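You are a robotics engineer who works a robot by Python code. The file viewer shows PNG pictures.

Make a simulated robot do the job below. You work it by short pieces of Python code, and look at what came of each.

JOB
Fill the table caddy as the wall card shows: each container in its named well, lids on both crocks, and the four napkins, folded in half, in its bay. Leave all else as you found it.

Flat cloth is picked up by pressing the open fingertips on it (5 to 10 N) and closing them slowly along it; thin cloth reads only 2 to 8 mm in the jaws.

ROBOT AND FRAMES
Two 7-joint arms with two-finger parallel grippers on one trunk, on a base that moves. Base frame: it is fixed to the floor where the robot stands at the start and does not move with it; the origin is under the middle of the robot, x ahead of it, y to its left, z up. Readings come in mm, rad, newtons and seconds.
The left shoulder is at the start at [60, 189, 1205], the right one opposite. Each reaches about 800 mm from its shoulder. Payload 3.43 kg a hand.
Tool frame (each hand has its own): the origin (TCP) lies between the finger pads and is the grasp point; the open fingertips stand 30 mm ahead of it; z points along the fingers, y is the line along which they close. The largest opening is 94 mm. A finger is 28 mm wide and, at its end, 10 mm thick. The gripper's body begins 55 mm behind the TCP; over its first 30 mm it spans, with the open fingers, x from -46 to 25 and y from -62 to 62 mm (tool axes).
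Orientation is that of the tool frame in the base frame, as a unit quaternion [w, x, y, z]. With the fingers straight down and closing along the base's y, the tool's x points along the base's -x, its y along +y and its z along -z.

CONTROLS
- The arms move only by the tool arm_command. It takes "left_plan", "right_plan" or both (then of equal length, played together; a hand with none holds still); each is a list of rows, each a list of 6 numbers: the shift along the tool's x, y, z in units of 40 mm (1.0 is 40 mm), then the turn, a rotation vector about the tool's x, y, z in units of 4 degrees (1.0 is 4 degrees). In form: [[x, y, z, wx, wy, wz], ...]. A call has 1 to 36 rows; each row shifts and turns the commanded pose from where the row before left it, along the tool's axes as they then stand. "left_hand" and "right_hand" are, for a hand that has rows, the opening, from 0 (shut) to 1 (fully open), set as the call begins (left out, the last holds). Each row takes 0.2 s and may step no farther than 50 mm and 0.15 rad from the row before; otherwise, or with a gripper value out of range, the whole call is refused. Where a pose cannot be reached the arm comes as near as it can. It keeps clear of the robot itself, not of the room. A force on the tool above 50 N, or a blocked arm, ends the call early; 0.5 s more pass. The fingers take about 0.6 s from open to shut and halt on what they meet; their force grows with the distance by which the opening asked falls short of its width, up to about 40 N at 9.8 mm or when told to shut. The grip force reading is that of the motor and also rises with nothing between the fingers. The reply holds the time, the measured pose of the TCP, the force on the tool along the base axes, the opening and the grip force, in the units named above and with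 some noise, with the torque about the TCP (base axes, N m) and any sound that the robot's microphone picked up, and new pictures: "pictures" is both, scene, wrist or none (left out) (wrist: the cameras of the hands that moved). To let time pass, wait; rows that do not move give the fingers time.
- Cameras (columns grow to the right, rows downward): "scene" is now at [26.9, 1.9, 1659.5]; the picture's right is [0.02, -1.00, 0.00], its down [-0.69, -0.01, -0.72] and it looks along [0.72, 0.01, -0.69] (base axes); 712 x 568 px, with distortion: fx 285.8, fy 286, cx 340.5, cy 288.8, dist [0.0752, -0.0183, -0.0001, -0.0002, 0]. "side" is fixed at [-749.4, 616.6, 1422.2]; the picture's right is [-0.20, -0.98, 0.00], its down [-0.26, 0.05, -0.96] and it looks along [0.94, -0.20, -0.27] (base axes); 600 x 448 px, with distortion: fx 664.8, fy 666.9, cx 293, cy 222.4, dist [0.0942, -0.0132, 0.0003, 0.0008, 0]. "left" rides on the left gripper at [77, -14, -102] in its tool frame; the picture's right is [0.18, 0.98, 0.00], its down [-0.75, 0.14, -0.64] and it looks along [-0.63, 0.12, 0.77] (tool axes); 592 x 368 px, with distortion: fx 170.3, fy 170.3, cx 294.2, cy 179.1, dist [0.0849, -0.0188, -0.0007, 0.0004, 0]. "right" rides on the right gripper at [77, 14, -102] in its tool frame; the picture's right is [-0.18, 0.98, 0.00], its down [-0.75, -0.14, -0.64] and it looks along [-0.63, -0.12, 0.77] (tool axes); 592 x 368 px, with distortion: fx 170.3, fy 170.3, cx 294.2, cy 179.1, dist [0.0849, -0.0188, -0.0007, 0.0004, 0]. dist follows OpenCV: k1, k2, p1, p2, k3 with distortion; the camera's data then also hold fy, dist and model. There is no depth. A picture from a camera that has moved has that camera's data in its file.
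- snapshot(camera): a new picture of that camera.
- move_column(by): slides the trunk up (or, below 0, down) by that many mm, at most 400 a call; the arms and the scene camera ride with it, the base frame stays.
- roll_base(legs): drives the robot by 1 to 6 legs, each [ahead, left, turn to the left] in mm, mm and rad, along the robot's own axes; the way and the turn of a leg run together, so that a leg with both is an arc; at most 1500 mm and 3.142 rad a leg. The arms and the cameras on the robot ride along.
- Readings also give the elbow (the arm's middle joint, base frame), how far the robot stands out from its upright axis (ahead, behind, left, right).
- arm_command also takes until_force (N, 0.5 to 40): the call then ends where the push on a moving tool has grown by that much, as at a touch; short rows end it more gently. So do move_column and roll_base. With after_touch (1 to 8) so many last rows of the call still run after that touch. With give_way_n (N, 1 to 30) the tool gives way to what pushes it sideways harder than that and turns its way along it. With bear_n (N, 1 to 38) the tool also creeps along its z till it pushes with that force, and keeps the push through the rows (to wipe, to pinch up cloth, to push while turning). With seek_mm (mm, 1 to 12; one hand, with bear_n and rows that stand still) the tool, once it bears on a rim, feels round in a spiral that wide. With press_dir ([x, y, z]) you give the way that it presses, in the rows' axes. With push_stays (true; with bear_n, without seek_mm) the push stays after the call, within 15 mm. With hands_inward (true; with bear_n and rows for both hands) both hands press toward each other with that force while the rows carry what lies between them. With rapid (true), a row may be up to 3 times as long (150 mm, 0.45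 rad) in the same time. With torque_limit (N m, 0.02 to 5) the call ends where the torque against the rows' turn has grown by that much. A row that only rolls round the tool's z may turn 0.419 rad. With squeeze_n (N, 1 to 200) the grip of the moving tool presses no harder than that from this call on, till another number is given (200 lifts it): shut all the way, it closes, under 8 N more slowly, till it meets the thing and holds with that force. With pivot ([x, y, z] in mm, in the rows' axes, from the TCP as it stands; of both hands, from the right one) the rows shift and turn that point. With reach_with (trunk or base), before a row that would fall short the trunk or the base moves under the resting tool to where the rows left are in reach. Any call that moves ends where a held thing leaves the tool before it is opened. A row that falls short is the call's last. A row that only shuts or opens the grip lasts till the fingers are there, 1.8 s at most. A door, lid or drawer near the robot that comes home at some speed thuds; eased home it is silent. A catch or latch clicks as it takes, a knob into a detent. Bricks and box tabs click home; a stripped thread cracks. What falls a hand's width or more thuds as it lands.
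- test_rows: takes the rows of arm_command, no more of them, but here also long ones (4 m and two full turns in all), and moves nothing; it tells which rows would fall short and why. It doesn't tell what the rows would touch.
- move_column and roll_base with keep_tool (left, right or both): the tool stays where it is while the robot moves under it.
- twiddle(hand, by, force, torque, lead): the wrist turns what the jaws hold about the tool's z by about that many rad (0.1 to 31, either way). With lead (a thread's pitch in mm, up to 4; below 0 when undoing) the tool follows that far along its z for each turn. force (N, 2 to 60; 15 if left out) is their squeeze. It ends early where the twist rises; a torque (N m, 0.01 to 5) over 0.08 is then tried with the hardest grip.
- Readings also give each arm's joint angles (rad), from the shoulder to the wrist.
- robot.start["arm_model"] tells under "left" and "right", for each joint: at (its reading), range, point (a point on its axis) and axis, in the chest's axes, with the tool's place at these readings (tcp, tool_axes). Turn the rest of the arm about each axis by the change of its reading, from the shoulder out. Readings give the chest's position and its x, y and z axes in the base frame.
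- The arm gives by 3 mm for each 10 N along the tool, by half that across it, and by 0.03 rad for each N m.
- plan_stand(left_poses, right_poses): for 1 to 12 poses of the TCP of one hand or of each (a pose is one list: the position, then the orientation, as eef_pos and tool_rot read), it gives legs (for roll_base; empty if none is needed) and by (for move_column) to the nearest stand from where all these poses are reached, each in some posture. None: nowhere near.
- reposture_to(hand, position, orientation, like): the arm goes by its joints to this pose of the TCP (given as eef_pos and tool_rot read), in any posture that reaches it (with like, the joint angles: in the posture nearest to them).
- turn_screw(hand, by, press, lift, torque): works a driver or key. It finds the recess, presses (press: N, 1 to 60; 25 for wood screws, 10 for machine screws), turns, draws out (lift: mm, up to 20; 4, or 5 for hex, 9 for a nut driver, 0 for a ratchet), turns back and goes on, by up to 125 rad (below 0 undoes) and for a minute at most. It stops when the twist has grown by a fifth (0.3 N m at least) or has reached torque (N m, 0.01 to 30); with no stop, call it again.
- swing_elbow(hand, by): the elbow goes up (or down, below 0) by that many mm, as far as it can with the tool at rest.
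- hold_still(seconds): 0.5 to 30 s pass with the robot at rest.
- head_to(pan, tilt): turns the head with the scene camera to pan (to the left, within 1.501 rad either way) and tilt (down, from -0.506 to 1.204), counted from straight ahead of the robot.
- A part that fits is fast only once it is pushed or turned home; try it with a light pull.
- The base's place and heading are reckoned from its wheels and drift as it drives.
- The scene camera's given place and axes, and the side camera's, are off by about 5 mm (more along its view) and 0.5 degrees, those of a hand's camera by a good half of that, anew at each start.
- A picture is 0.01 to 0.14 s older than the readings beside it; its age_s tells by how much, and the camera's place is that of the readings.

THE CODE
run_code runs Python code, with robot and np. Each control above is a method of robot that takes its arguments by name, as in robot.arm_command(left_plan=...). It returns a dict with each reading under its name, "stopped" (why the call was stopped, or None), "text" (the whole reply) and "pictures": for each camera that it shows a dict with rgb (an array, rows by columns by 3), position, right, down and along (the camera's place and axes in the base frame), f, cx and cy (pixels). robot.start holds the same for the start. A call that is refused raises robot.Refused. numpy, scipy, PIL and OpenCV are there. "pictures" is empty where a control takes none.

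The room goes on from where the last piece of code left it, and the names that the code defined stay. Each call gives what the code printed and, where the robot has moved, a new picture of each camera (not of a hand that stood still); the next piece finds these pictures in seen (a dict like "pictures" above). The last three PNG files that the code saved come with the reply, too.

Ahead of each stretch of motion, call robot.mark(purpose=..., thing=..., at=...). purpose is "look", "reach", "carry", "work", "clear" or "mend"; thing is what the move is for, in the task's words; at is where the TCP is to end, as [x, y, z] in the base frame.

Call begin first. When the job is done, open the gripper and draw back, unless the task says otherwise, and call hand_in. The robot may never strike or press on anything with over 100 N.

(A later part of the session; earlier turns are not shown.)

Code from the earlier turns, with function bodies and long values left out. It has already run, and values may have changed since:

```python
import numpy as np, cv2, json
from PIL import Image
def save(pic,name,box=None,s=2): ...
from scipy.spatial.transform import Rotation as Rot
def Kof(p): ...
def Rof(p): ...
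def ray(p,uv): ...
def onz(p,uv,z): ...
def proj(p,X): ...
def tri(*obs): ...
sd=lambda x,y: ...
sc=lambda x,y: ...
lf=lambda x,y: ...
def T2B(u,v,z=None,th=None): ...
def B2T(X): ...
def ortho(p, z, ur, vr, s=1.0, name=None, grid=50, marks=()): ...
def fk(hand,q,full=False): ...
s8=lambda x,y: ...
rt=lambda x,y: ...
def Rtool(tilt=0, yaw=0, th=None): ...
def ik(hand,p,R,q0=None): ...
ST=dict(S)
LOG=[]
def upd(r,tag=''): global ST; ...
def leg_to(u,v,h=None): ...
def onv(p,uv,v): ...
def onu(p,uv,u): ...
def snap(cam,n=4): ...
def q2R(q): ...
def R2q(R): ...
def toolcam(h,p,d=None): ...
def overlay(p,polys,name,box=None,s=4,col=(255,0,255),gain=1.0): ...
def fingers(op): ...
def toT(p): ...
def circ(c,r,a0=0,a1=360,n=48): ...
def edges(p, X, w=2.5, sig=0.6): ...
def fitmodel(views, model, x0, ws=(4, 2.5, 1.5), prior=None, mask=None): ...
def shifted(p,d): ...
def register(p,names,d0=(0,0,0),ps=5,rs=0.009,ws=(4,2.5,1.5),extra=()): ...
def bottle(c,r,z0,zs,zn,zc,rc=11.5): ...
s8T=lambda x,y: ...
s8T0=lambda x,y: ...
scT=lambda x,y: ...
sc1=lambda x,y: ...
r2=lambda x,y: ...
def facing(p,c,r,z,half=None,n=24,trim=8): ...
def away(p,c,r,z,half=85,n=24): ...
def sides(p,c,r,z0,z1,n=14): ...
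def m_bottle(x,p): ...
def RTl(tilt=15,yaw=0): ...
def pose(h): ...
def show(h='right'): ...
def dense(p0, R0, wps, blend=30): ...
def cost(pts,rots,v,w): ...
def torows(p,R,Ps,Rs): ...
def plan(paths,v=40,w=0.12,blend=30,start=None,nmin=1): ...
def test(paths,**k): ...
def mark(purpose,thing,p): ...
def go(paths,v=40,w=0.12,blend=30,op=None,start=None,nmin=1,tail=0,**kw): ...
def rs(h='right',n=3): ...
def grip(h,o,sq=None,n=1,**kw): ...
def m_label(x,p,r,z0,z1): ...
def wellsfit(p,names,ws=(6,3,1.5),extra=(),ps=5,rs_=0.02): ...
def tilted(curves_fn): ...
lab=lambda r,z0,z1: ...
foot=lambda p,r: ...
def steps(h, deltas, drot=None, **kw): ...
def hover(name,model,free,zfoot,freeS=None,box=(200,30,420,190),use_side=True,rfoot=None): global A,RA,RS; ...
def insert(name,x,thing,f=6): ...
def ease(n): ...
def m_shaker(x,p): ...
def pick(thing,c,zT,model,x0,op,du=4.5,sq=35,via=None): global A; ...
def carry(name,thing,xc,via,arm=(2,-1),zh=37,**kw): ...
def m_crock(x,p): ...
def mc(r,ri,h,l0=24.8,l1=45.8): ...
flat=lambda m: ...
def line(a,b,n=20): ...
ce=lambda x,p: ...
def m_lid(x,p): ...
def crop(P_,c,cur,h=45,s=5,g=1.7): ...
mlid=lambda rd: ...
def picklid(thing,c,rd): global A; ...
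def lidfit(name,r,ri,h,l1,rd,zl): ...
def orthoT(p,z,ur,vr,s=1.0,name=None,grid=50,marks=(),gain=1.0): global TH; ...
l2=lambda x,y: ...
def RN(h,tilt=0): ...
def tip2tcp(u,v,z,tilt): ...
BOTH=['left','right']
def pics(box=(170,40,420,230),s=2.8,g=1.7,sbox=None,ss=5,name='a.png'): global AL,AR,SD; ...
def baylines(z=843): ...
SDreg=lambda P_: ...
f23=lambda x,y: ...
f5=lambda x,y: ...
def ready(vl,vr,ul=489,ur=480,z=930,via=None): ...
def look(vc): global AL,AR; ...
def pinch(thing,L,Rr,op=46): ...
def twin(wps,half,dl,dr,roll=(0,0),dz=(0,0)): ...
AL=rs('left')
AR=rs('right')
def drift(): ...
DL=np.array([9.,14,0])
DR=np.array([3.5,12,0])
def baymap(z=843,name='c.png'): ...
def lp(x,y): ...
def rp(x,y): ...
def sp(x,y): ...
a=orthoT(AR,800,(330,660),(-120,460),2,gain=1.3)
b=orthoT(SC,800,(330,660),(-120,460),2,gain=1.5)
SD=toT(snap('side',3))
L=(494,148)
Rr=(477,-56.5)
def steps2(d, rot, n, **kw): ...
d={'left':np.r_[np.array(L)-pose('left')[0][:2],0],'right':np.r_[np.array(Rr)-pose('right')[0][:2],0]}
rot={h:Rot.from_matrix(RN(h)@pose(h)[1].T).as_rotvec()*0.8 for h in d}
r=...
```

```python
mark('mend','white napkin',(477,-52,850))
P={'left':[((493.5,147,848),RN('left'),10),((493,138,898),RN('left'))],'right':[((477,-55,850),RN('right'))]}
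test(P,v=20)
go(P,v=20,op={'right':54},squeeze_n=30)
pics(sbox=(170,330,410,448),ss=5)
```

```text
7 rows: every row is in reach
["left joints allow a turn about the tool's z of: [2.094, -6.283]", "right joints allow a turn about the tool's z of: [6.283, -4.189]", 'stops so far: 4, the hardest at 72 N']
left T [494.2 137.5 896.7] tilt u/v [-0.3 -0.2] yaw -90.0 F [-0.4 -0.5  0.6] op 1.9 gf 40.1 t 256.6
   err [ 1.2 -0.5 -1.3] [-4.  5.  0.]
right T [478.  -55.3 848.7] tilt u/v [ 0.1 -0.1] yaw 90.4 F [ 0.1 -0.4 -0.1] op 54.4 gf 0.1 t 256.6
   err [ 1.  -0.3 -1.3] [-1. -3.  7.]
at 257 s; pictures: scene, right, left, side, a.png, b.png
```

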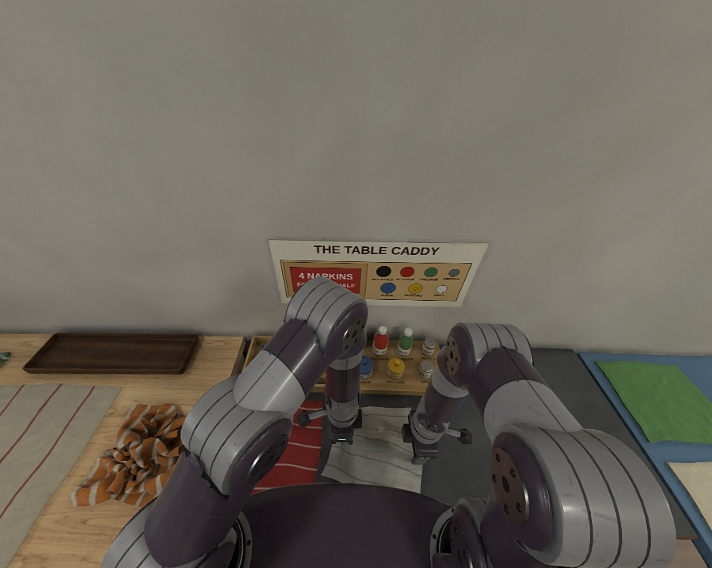

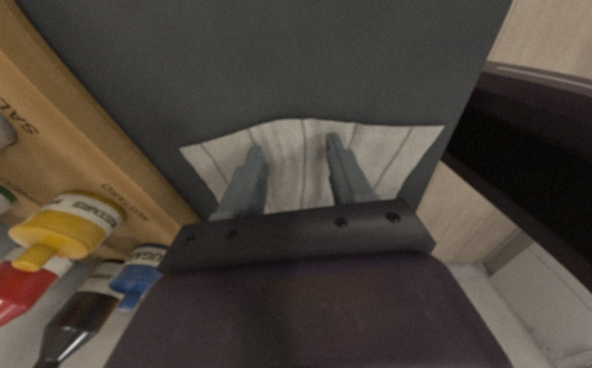

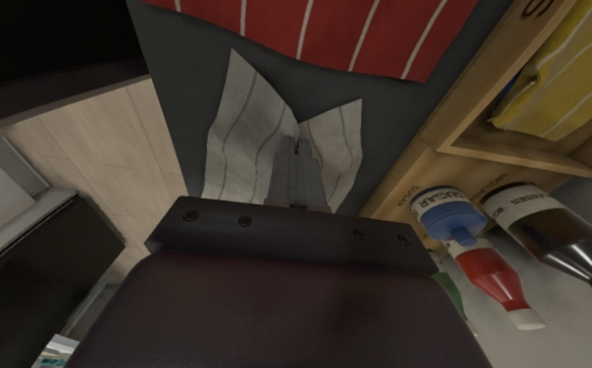

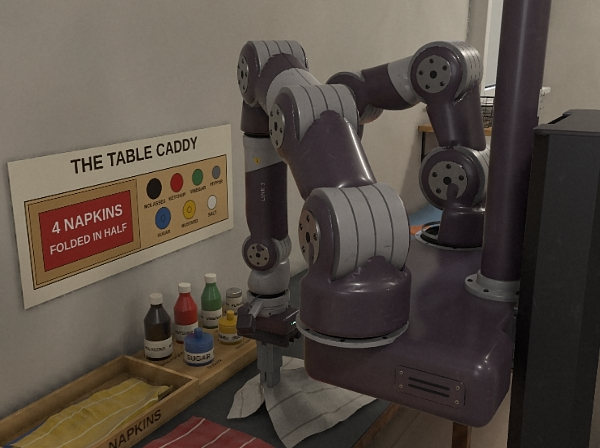

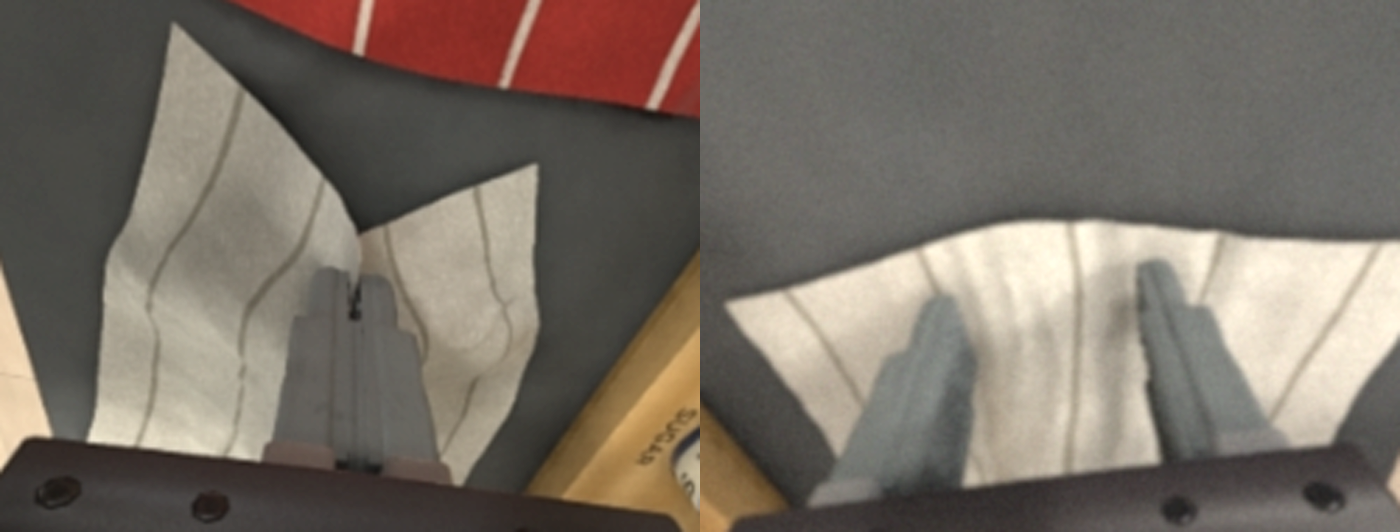

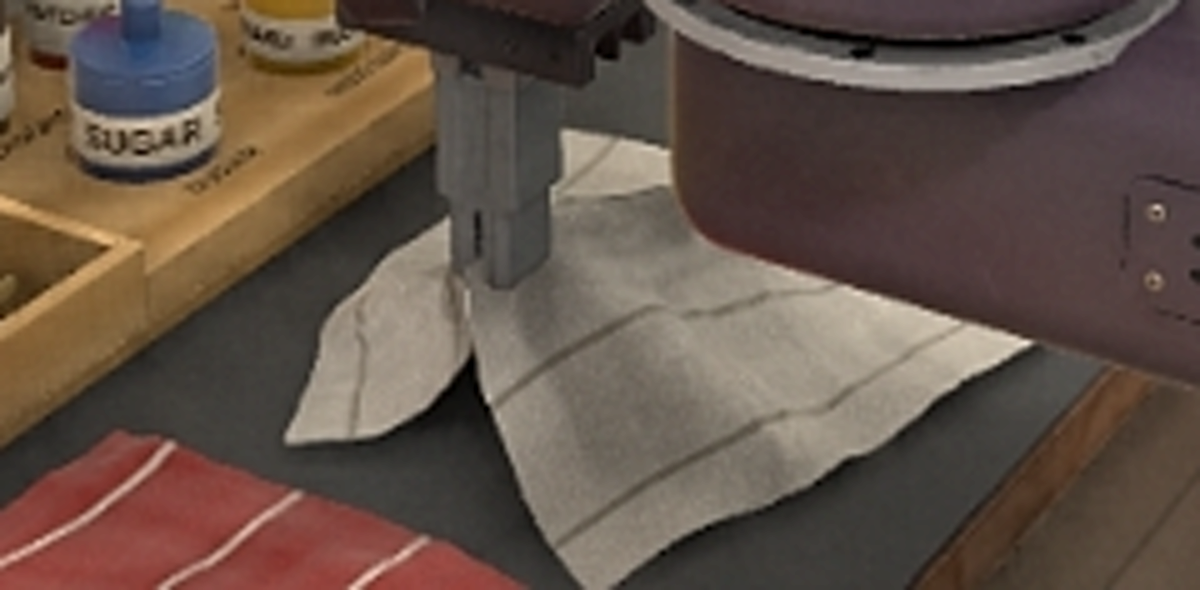

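```python
def rq(x,y): return ((x-700)/2.8+170,y/2.8+40)
pts={'cornerFar':(724,300),'s100':(786,292),'s50':(919,247),'mid':(1071,221),'s-50':(1226,232),'s-100':(1384,240),'mid_in1':(1079,300),'mid_in2':(1076,400),'mid_in3':(1070,470)}
for k,p in pts.items(): print(k,[onz(AR,rq(*p),z).round(1).tolist() for z in (801,810,820)])
print(AR['position'])
SC=toT(snap('scene',3))
Image.fromarray(np.hstack([orthoT(AR,803,(330,640),(-130,70),3,gain=1.3),overlay(SC,[],None,(320,385,475,500),4,gain=1.6)[:460].repeat(2,0)[:920].__array__().astype(np.uint8).tolist() if False else orthoT(SC,803,(330,640),(-130,170),3,gain=1.5)])).save('a.png')
```

```text
cornerFar [[589.5, -68.8, 801.0], [582.0, -72.7, 810.0], [573.6, -77.0, 820.0]]
s100 [[567.5, -68.4, 801.0], [561.2, -72.3, 810.0], [554.3, -76.6, 820.0]]
s50 [[517.1, -76.5, 801.0], [513.9, -79.9, 810.0], [510.3, -83.7, 820.0]]
mid [[467.2, -76.3, 801.0], [467.0, -79.8, 810.0], [466.8, -83.6, 820.0]]
s-50 [[419.7, -63.7, 801.0], [422.4, -67.9, 810.0], [425.3, -72.6, 820.0]]
s-100 [[372.1, -51.5, 801.0], [377.6, -56.4, 810.0], [383.7, -61.8, 820.0]]
mid_in1 [[468.5, -48.4, 801.0], [468.2, -53.5, 810.0], [467.9, -59.2, 820.0]]
mid_in2 [[476.1, -2.0, 801.0], [475.3, -9.9, 810.0], [474.5, -18.7, 820.0]]
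mid_in3 [[485.2, 41.4, 801.0], [483.9, 30.9, 810.0], [482.4, 19.2, 820.0]]
[ 463.7 -133.3  950.8]
at 257 s; pictures: a.png
```

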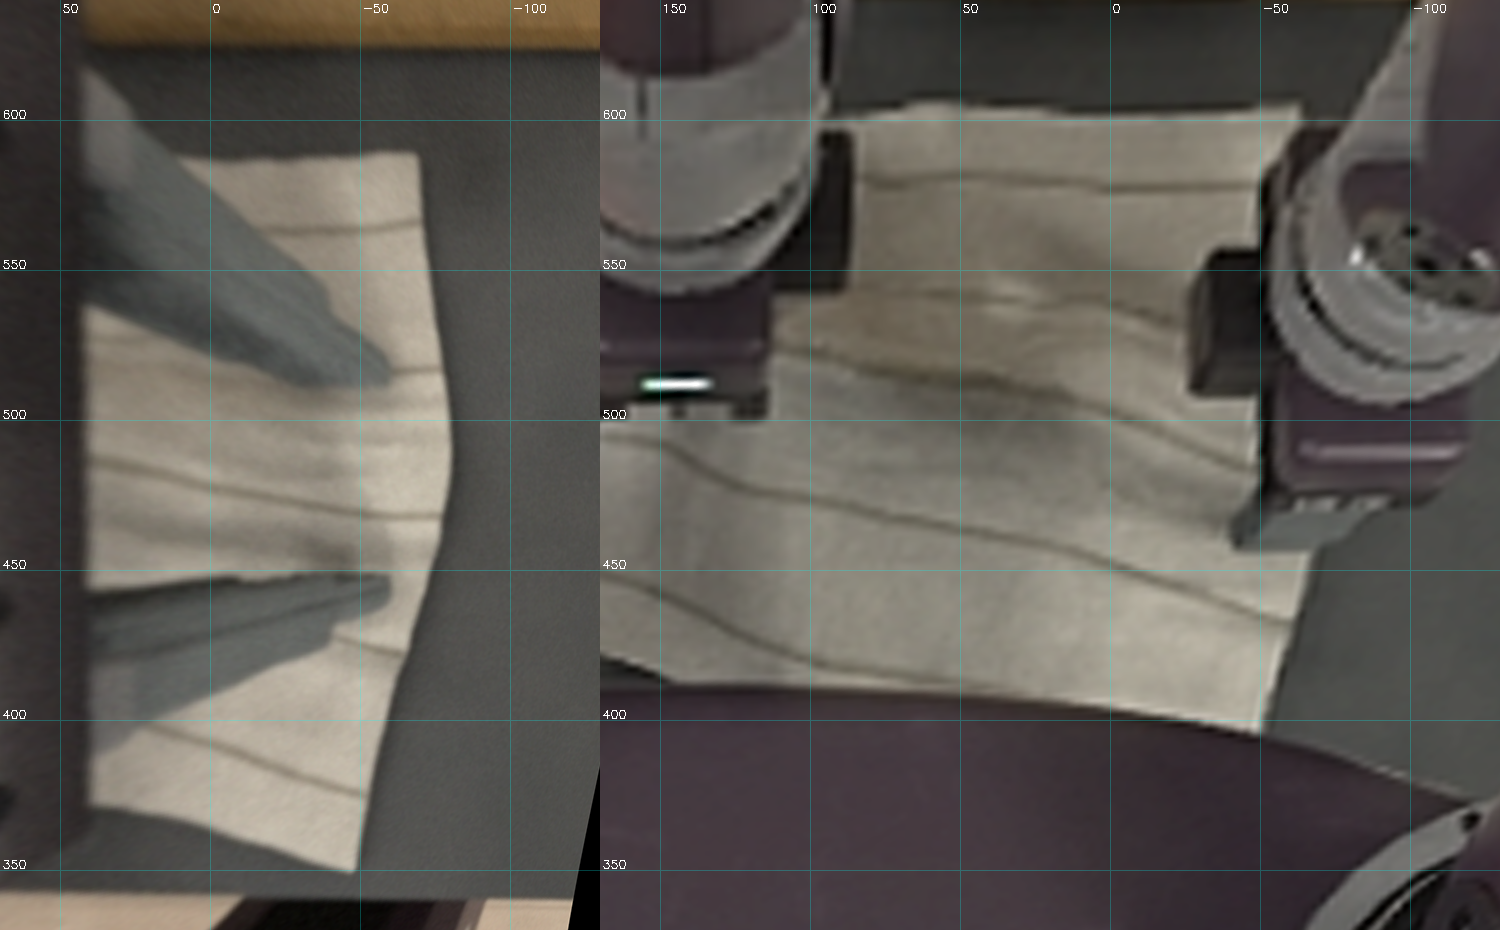

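```python
RW=Rot.from_euler('z',np.radians(-7)).as_matrix()@RN('right')
mark('mend','white napkin',(470,-50,829.5))
go({'right':[((470,-50,831.6),RW)]},v=10,op={'right':52})
if not ST['stopped']:
    r=steps('right',[(0,0,-0.6)]*7,until_force=2.5)
pics()
```

```text
["right joints allow a turn about the tool's z of: [6.283, -4.363]", 'stops so far: 4, the hardest at 72 N']
right T [470.  -50.  831.1] tilt u/v [0.1 0. ] yaw 83.0 F [ 0.6 -0.2 -0.4] op 51.2 gf 0.1 t 258.2
   err [-0.   0.  -0.5] [ 1. -2. -0.]
stopped: stopped in row 5 (right hand): the force on the tool changed by as much as was asked; the commanded pose now lies on the row's line, as far along as the tool got
['stops so far: 4, the hardest at 72 N', "stopped in row 5 (right hand): the force on the tool changed by as much as was asked; the commanded pose now lies on the row's line, as far along as the tool got"]
right T [470.5 -50.2 830.1] tilt u/v [-0.   0.1] yaw 83.0 F [ 0.3 -0.   0.2] op 51.2 gf 0.1 t 259.8
   moved [ 0.5 -0.2 -1. ]
at 260 s; pictures: scene, right, side, a.png
```

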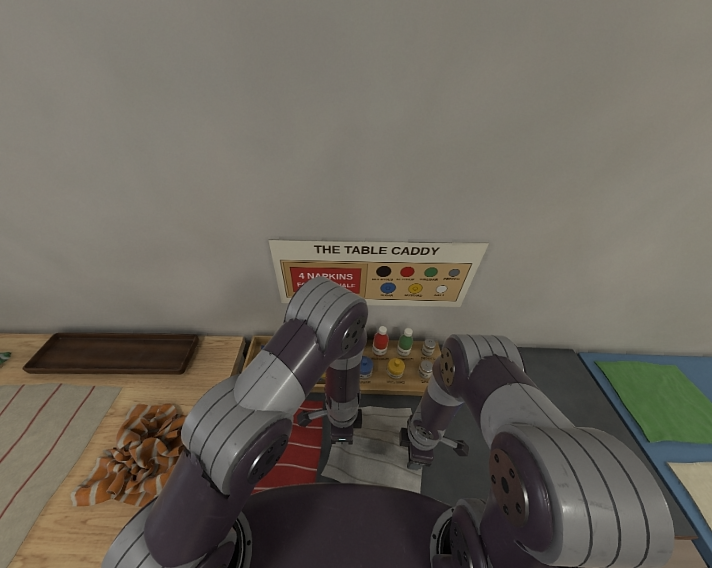

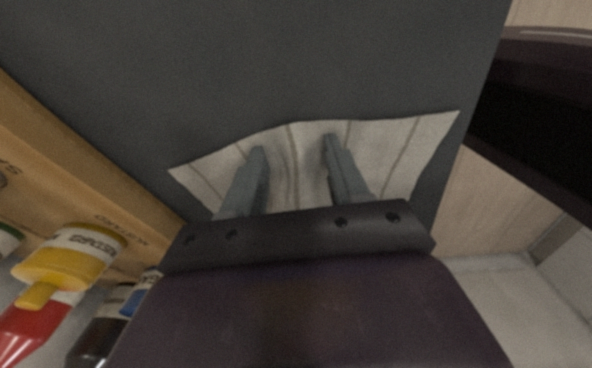

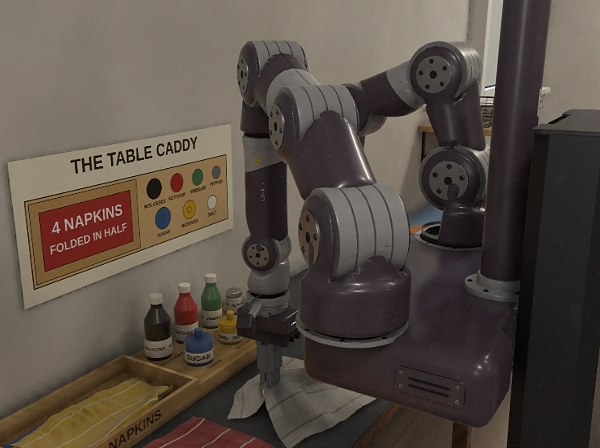

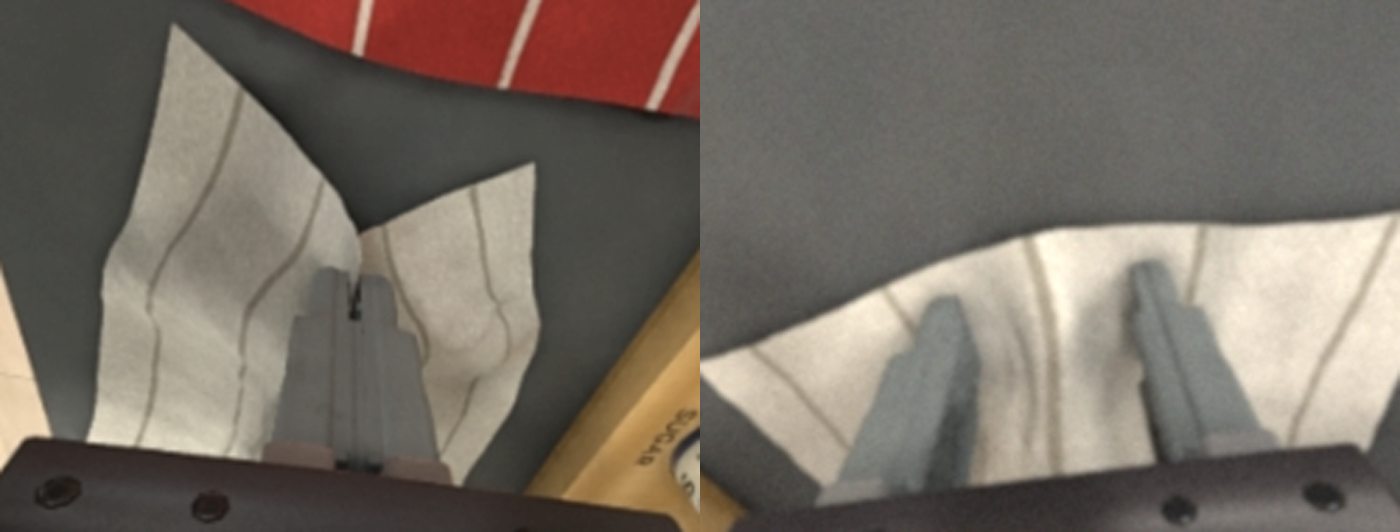

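```python
mark('work','white napkin',(470,-50,829.3))
r=steps('right',[(0,0,-1.0),(0,0,0)])
if not r['stopped']:
    r=steps('right',[(0,0,0)]*2,right_hand=0,squeeze_n=7.5)
pics()
```

```text
stopped: None
['stops so far: 4, the hardest at 72 N']
right T [470.4 -50.  829.9] tilt u/v [-0.   0.1] yaw 83.0 F [ 0.6 -0.9  1.6] op 51.2 gf 0.0 t 260.3
   moved [-0.1  0.2 -0.2]
stopped: None
['stops so far: 4, the hardest at 72 N']
right T [470.5 -49.9 829.7] tilt u/v [-0.1  0.2] yaw 83.0 F [0.4 0.8 3.9] op 2.2 gf 8.8 t 264.3
   moved [ 0.1  0.1 -0.2]
at 264 s; pictures: scene, right, side, a.png
```

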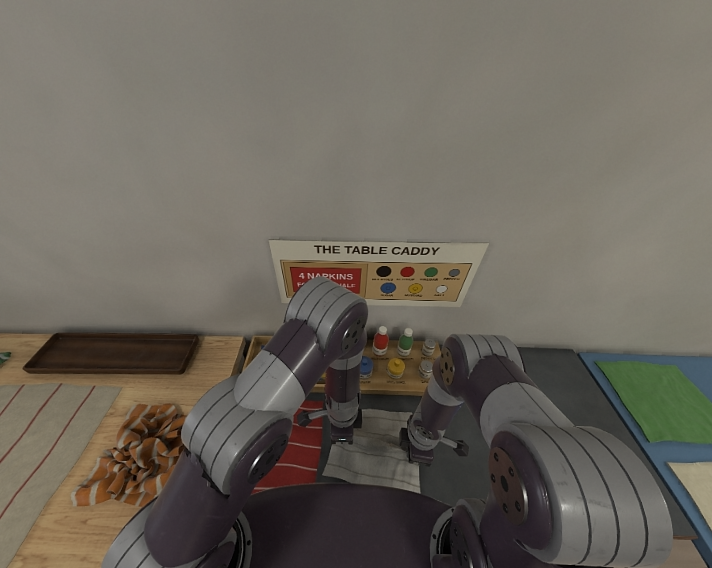

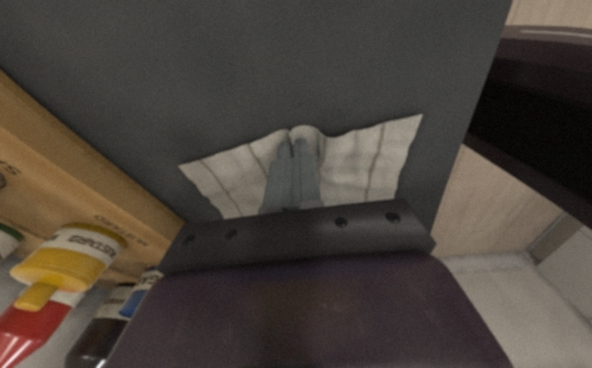

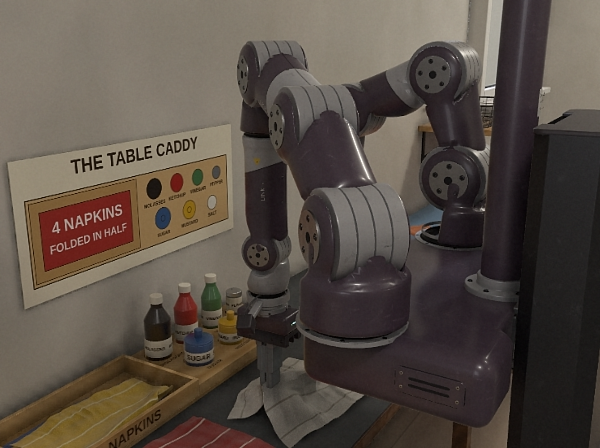

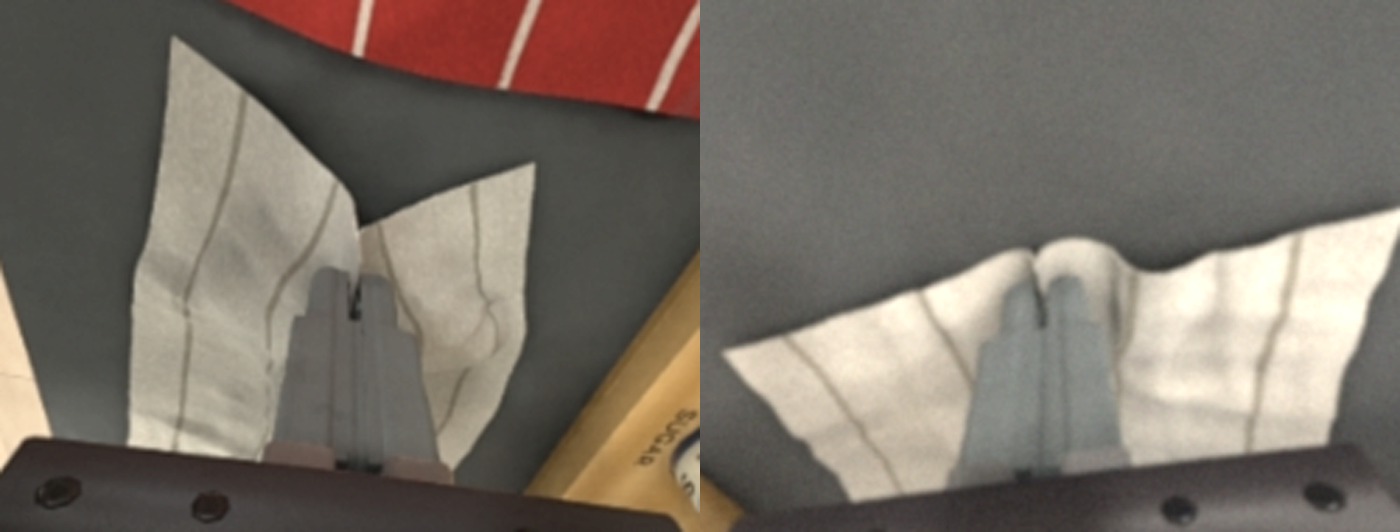

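```python
pts={'cornerFar':(723,352),'s100':(786,333),'s50':(919,290),'s-50':(1128,270),'s-100':(1300,230),'cornerNear':(700+(423-170)*2.8,(114-40)*2.8)}
for k,p in pts.items(): print(k,[onz(AR,rq(*p),z).round(1).tolist() for z in (801,810)])
grip('right',0,30,n=2)
mark('carry','white napkin',(490,-45,975))
P=twin([(486,48,950,0)],98,np.array([3.,0,0]),np.array([-3.,0,0]),(0,-8))
test(P,v=22)
go(P,v=22)
pics(box=(140,20,450,230),s=2.3,sbox=(170,300,410,448),ss=5)
```

```text
cornerFar [[575.7, -68.4, 801.0], [566.8, -72.3, 810.0]]
s100 [[552.1, -68.8, 801.0], [544.9, -72.7, 810.0]]
s50 [[504.9, -70.3, 801.0], [500.9, -74.1, 810.0]]
s-50 [[443.5, -57.5, 801.0], [443.7, -62.2, 810.0]]
s-100 [[396.9, -54.2, 801.0], [400.3, -59.2, 810.0]]
cornerNear [[371.1, -51.6, 801.0], [376.3, -56.7, 810.0]]
right T [470.5 -49.6 829.7] tilt u/v [-0.  -0.3] yaw 83.0 F [ 0.6 -1.2  3.8] op 1.9 gf 39.8 t 264.8
10 rows: every row is in reach
["left joints allow a turn about the tool's z of: [2.094, -3.84]", "right joints allow a turn about the tool's z of: [4.014, -3.491]", 'stops so far: 4, the hardest at 72 N']
left T [488.7 146.5 980.7] tilt u/v [0.1 0.1] yaw -90.0 F [-0.5 -0.3  0.7] op 1.9 gf 40.2 t 267.3
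   err [-0.3  0.5  0.7] [ 3. -1.  0.]
right T [481.7 -46.5 978.4] tilt u/v [-0.  -7.7] yaw 89.8 F [ 0.4  0.4 -0.2] op 1.9 gf 39.7 t 267.3
   err [-1.3 -0.7 -1.3] [ 6.  0. -4.]
at 268 s; pictures: scene, right, left, side, a.png, b.png
```

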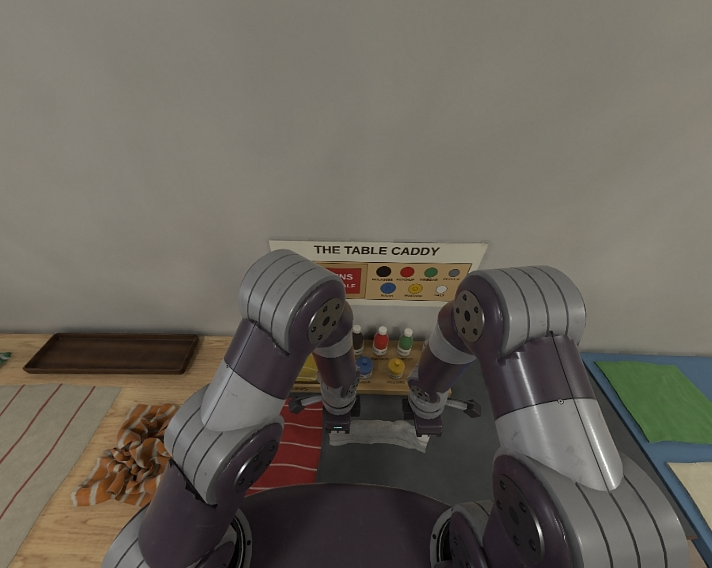

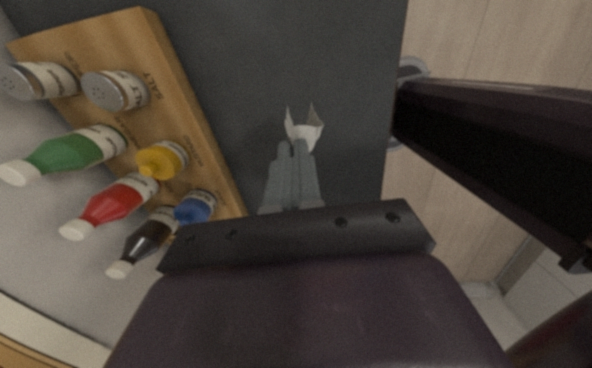

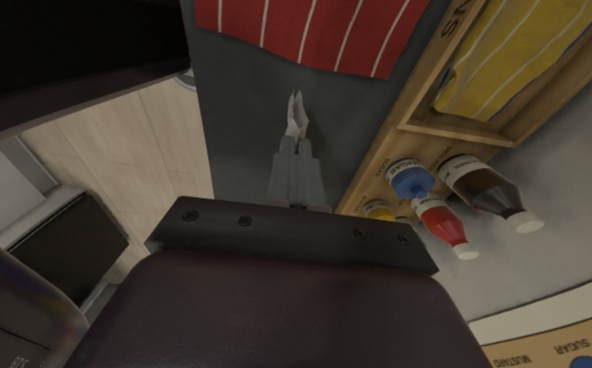

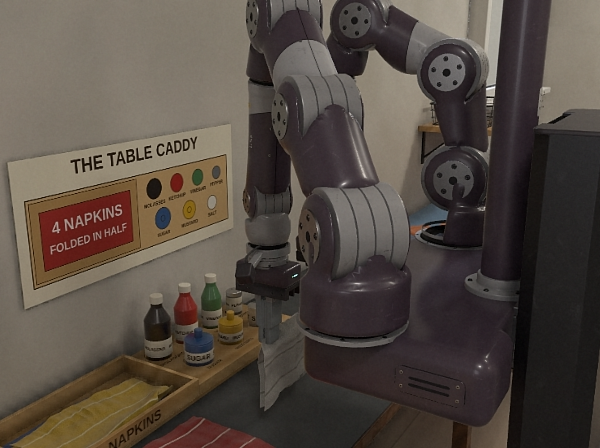

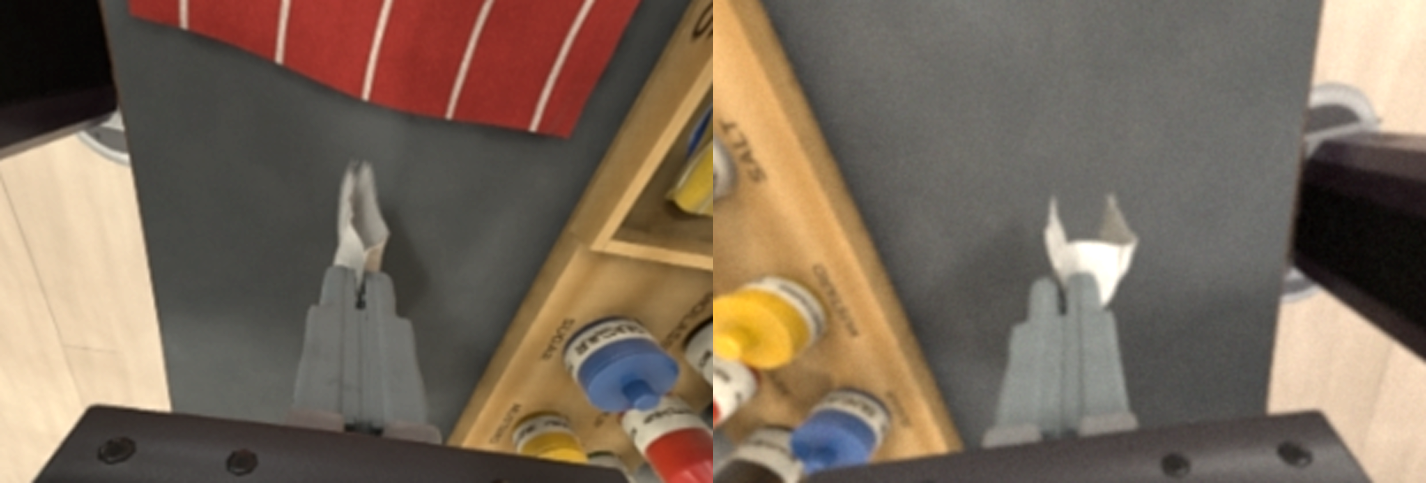

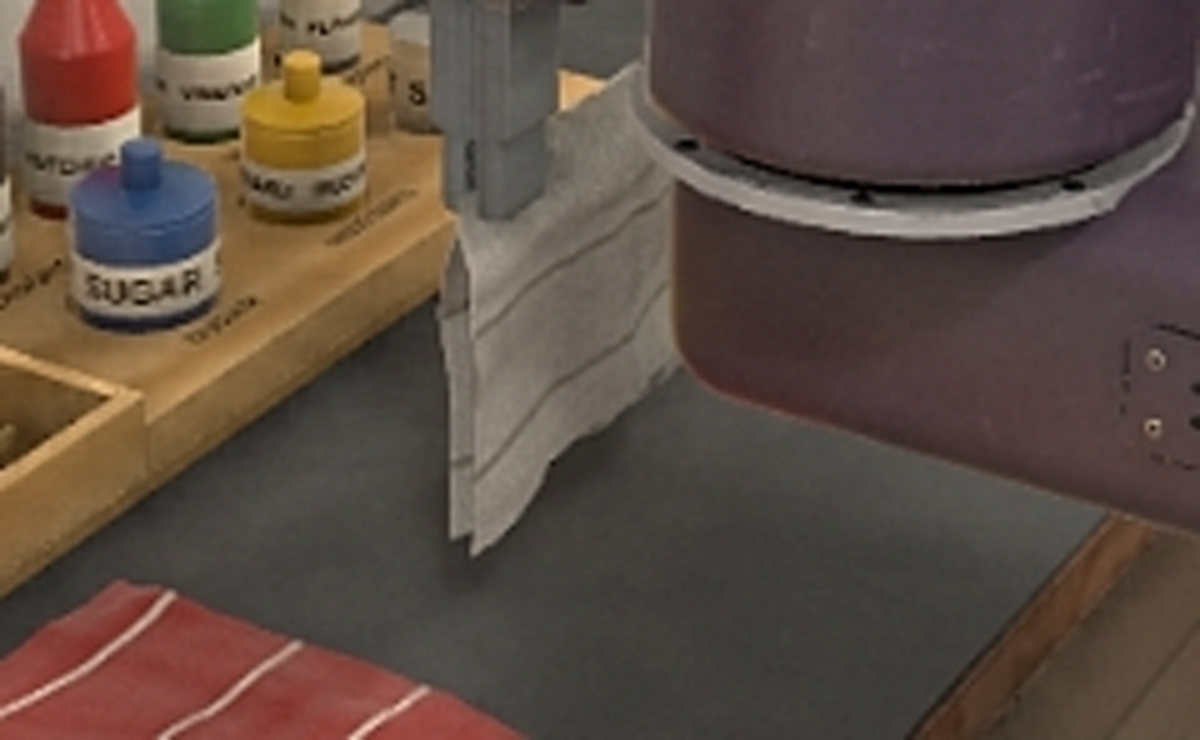

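```python
SC=toT(snap('scene',4))
overlay(SC,[],'a.png',(310,390,470,480),8,gain=1.6)
X,e=tri((AL,lp(349,163)),(SD,(473/5+170,555/5+300)));print('left near corner',X,e)
X,e=tri((AL,lp(365,161)),(SD,(452/5+170,540/5+300)));print('left far corner',X,e)
for z in (830,840,850): print(z,onz(AR,rp(1052,196),z),onz(AR,rp(1111,194),z))
P=twin([(540,270,985,6,90),(776,286,985,30,25),(783,286,955,32)],98,DL,DR,(0,-8))
test(P,v=26)
```

```text
left near corner [481.1 167.2 836.6] [0.7, 0.7]
left far corner [488.6 170.1 841. ] [1.8, 1.8]
830 [491.  -71.3 830. ] [455.6 -65.7 830. ]
840 [490.1 -72.8 840. ] [456.1 -67.4 840. ]
850 [489.2 -74.3 850. ] [456.5 -69.2 850. ]
22 rows: every row is in reach
at 268 s; pictures: scene, side, a.png
```

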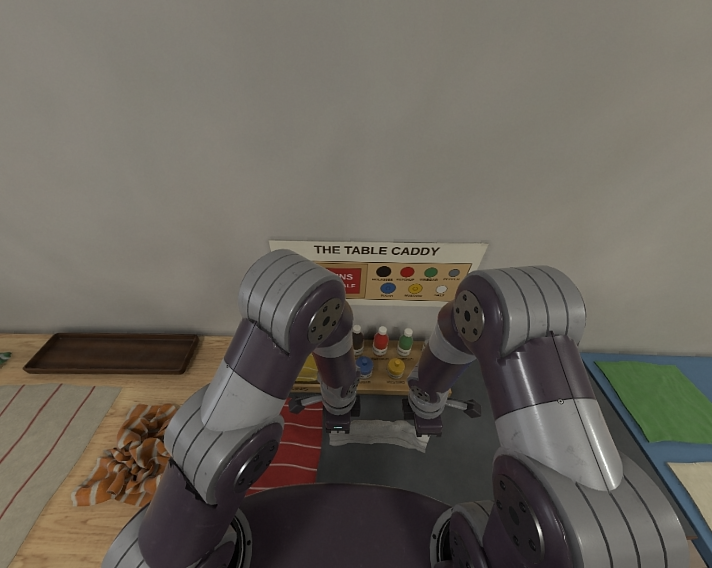

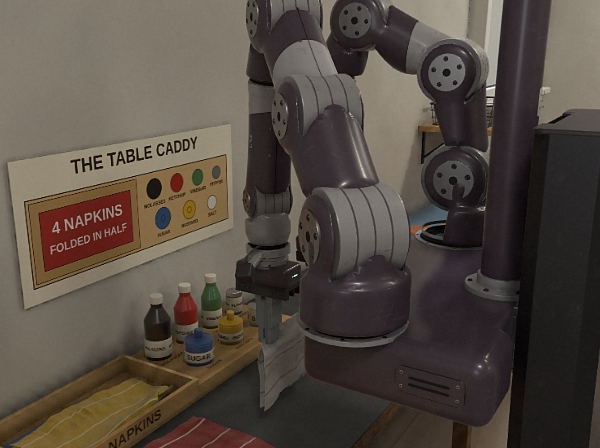

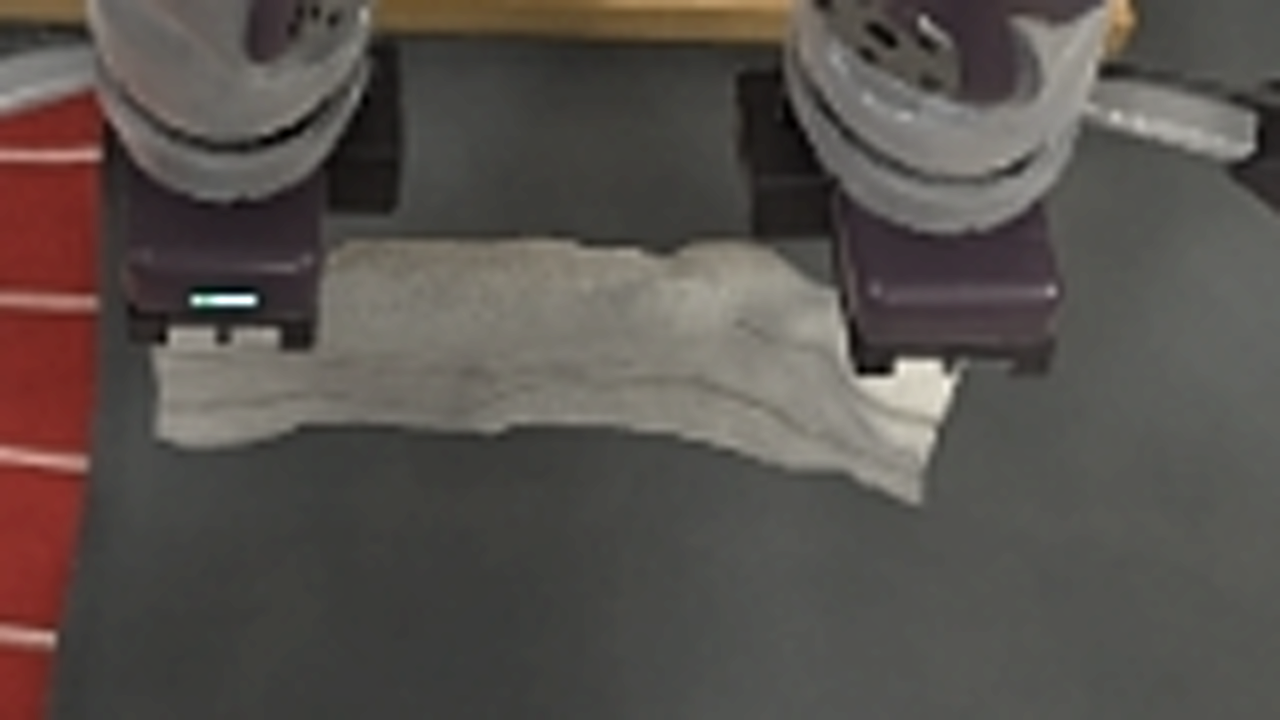

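```python
HW=99.7;RO=(0,-10)
P=twin([(540,270,985,6,90),(776,285,985,30,25),(783,285,953,32)],HW,DL,DR,RO)
mark('carry','white napkin',P['right'][-1][0])
go(P,v=24,tail=2)
pics(box=(140,20,450,230),s=2.3,sbox=(0,290,240,448),ss=5)
```

```text
["left joints allow a turn about the tool's z of: [1.047, -6.283]", "right joints allow a turn about the tool's z of: [3.491, -2.793]", 'stops so far: 4, the hardest at 72 N']
left T [776.  398.  976.6] tilt u/v [31.7 -0.1] yaw -89.8 F [ 0.2 -0.8  0.7] op 1.9 gf 40.8 t 274.1
   err [-0.1 -0.7 -1.8] [-2.  6.  2.]
right T [771.5 202.7 978.6] tilt u/v [ 32.3 -11.8] yaw 90.2 F [0.6 0.2 0.1] op 1.9 gf 39.6 t 274.1
   err [0.6 0.2 0.5] [-2. -5.  3.]
at 274 s; pictures: scene, right, left, side, a.png, b.png
```

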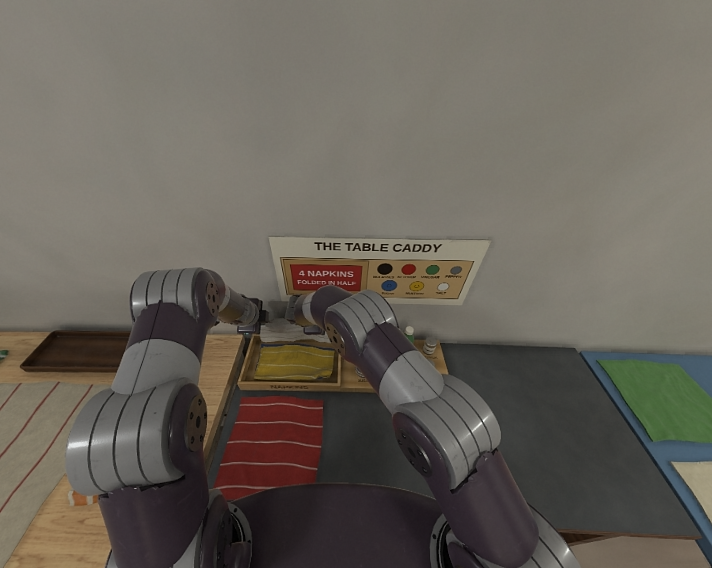

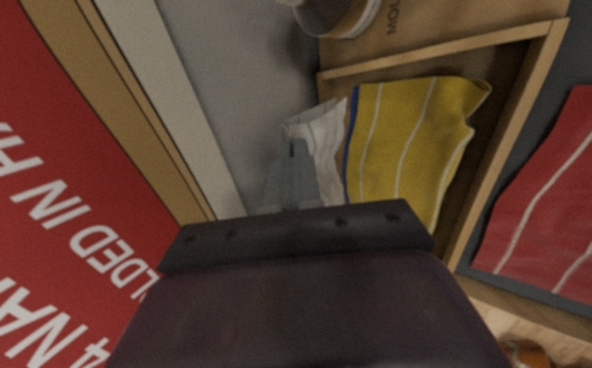

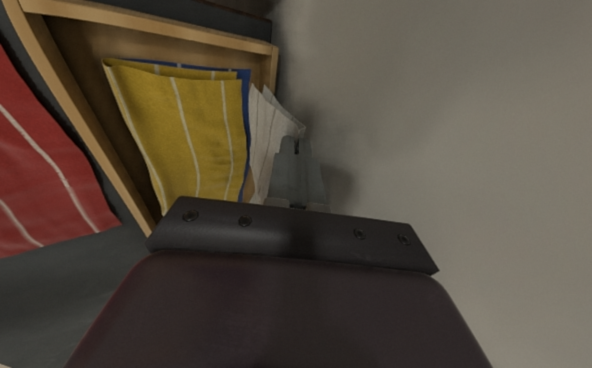

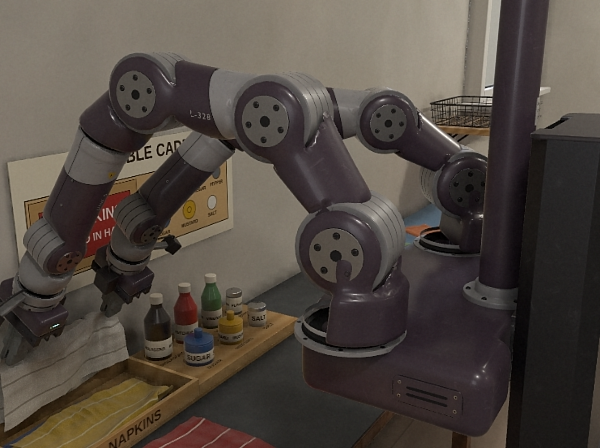

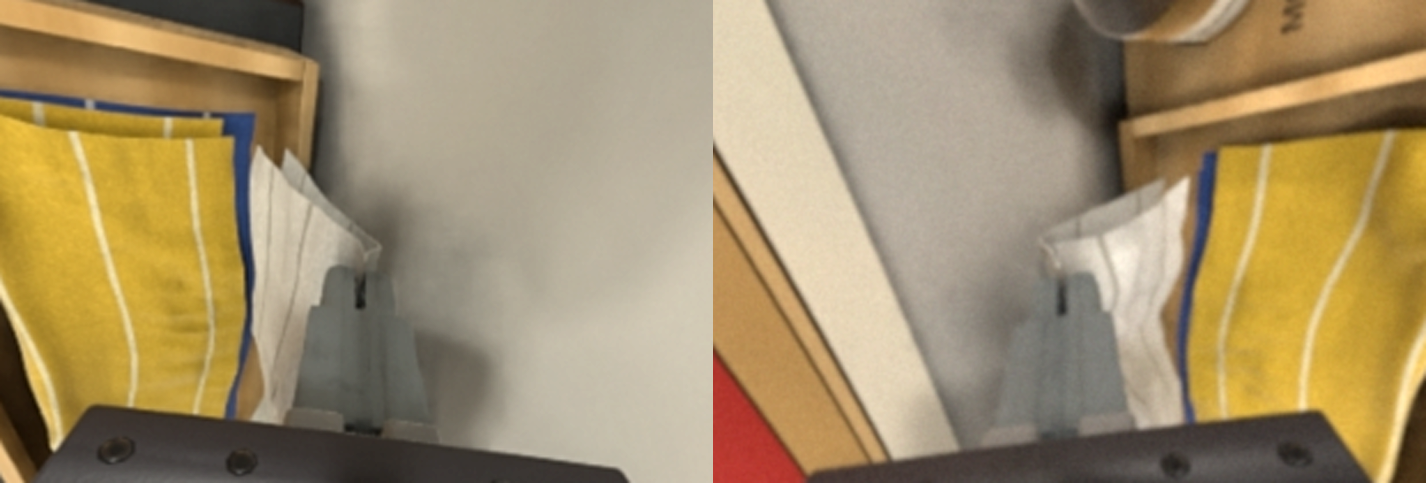

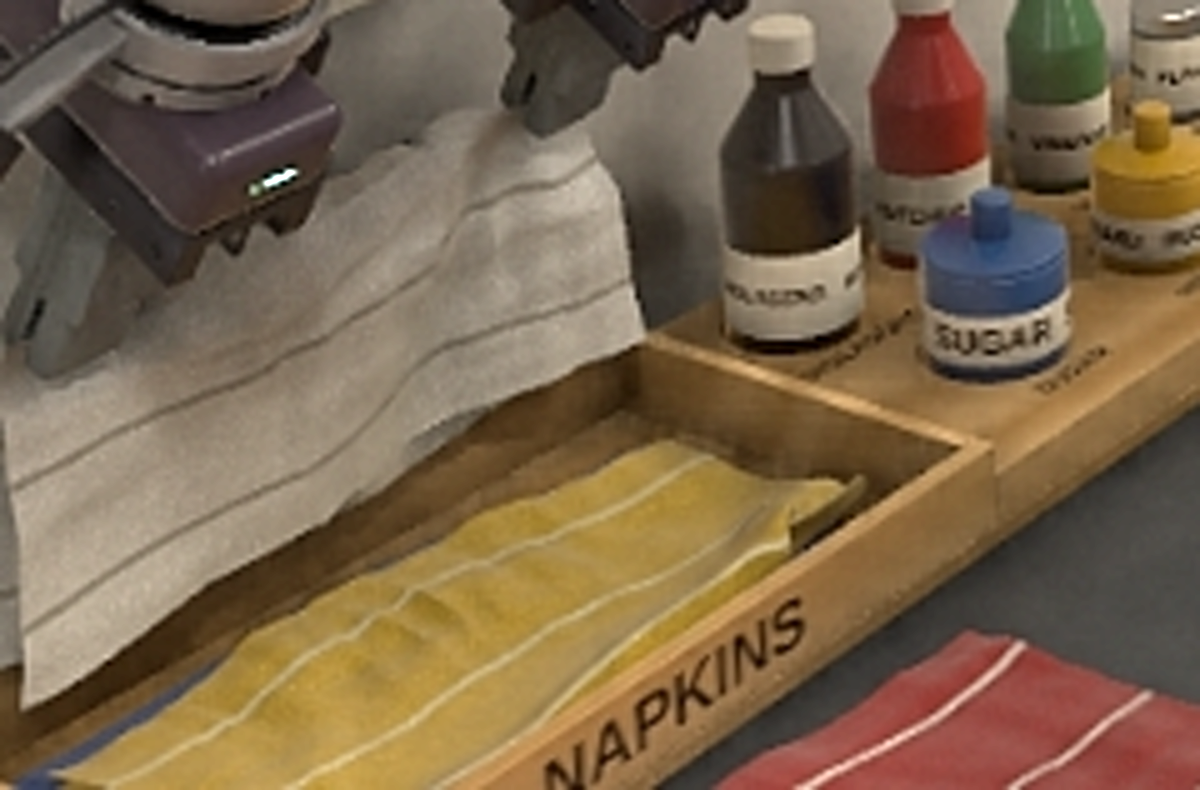

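```python
print('L near',tri((shifted(AL,-DL),lp(258,146)),(SD,sp(24,710))))
print('R near',tri((shifted(AR,-DR),rp(1188,177)),(SD,sp(645,340))))
for z in (840,850): print(z,'L far',onz(AL,lp(286,149),z)-DL,'R far',onz(AR,rp(1164,180),z)-DR)
print('yellow top L corner',tri((shifted(AL,-DL),lp(234,137)),(SD,sp(55,773))))
print('yellow R back corner',tri((shifted(AR,-DR),rp(1219,147)),(SD,sp(672,439))))
print('yellow R front tip',tri((shifted(AR,-DR),(492,88)),(SD,sp(864,477))))
print('yellow R notch',tri((shifted(AR,-DR),(466,122)),(SD,sp(790,530))))
a=orthoT(shifted(AL,-DL),816,(600,850),(270,470),3,gain=1.4);b=orthoT(shifted(AR,-DR),816,(600,850),(100,320),3,gain=1.4)
Image.fromarray(np.hstack([a,b])).save('c.png')
overlay(AR,[],'a.png',(330,50,530,240),5,gain=1.6)
```

```text
Traceback (most recent call last):
  File "code112", line 1, in <module>
    print('L near',tri((shifted(AL,-DL),lp(258,146)),(SD,sp(24,710))))
                        ~~~~~~~^^^^^^^^
  File "code13", line 6, in shifted
    R=Rof(p)@Rot.from_rotvec(d[3:6]).as_matrix().T;q['right'],q['down'],q['along']=R;return q
             ~~~~~~~~~~~~~~~^^^^^^^^
ValueError: Expected `rot_vec` to have shape (3,) or (N, 3), got (0,)
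at 274 s; pictures: none, as the robot has not moved
```

```python
def sh(p,d):
    q=dict(p);q['position']=np.array(p['position'],float)-d;return q
WL=sh(AL,DL);WR=sh(AR,DR)
print('L near',tri((WL,lp(258,146)),(SD,sp(24,710))))
print('R near',tri((WR,rp(1188,177)),(SD,sp(645,340))))
for z in (840,850): print(z,'L far',onz(WL,lp(286,149),z),'R far',onz(WR,rp(1164,180),z))
print('yellow top L corner',tri((WL,lp(234,137)),(SD,sp(55,773))))
print('yellow R back corner',tri((WR,rp(1219,147)),(SD,sp(672,439))))
print('yellow R front tip',tri((WR,(492,88)),(SD,sp(864,477))))
print('yellow R notch',tri((WR,(466,122)),(SD,sp(790,530))))
a=orthoT(WL,816,(600,850),(270,470),3,gain=1.4);b=orthoT(WR,816,(600,850),(100,320),3,gain=1.4)
Image.fromarray(np.hstack([a,b])).save('c.png')
overlay(AR,[],'a.png',(330,50,530,240),5,gain=1.6)
```

```text
L near (array([793. , 409.6, 832.6]), [5.1, 5.1])
R near (array([779.2, 163.4, 849.1]), [5.3, 5.3])
840 L far [802.7 406.9 840. ] R far [791.  161.2 840. ]
850 L far [798.  409.4 850. ] R far [786.8 159.9 850. ]
yellow top L corner (array([787.4, 406.7, 810.8]), [4.0, 4.0])
yellow R back corner (array([776.5, 155.9, 806.7]), [5.0, 5.0])
yellow R front tip (array([662.5, 175.3, 834.6]), [5.5, 5.5])
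yellow R notch (array([670.2, 204.9, 825.9]), [5.3, 5.3])
at 274 s; pictures: c.png, a.png
```

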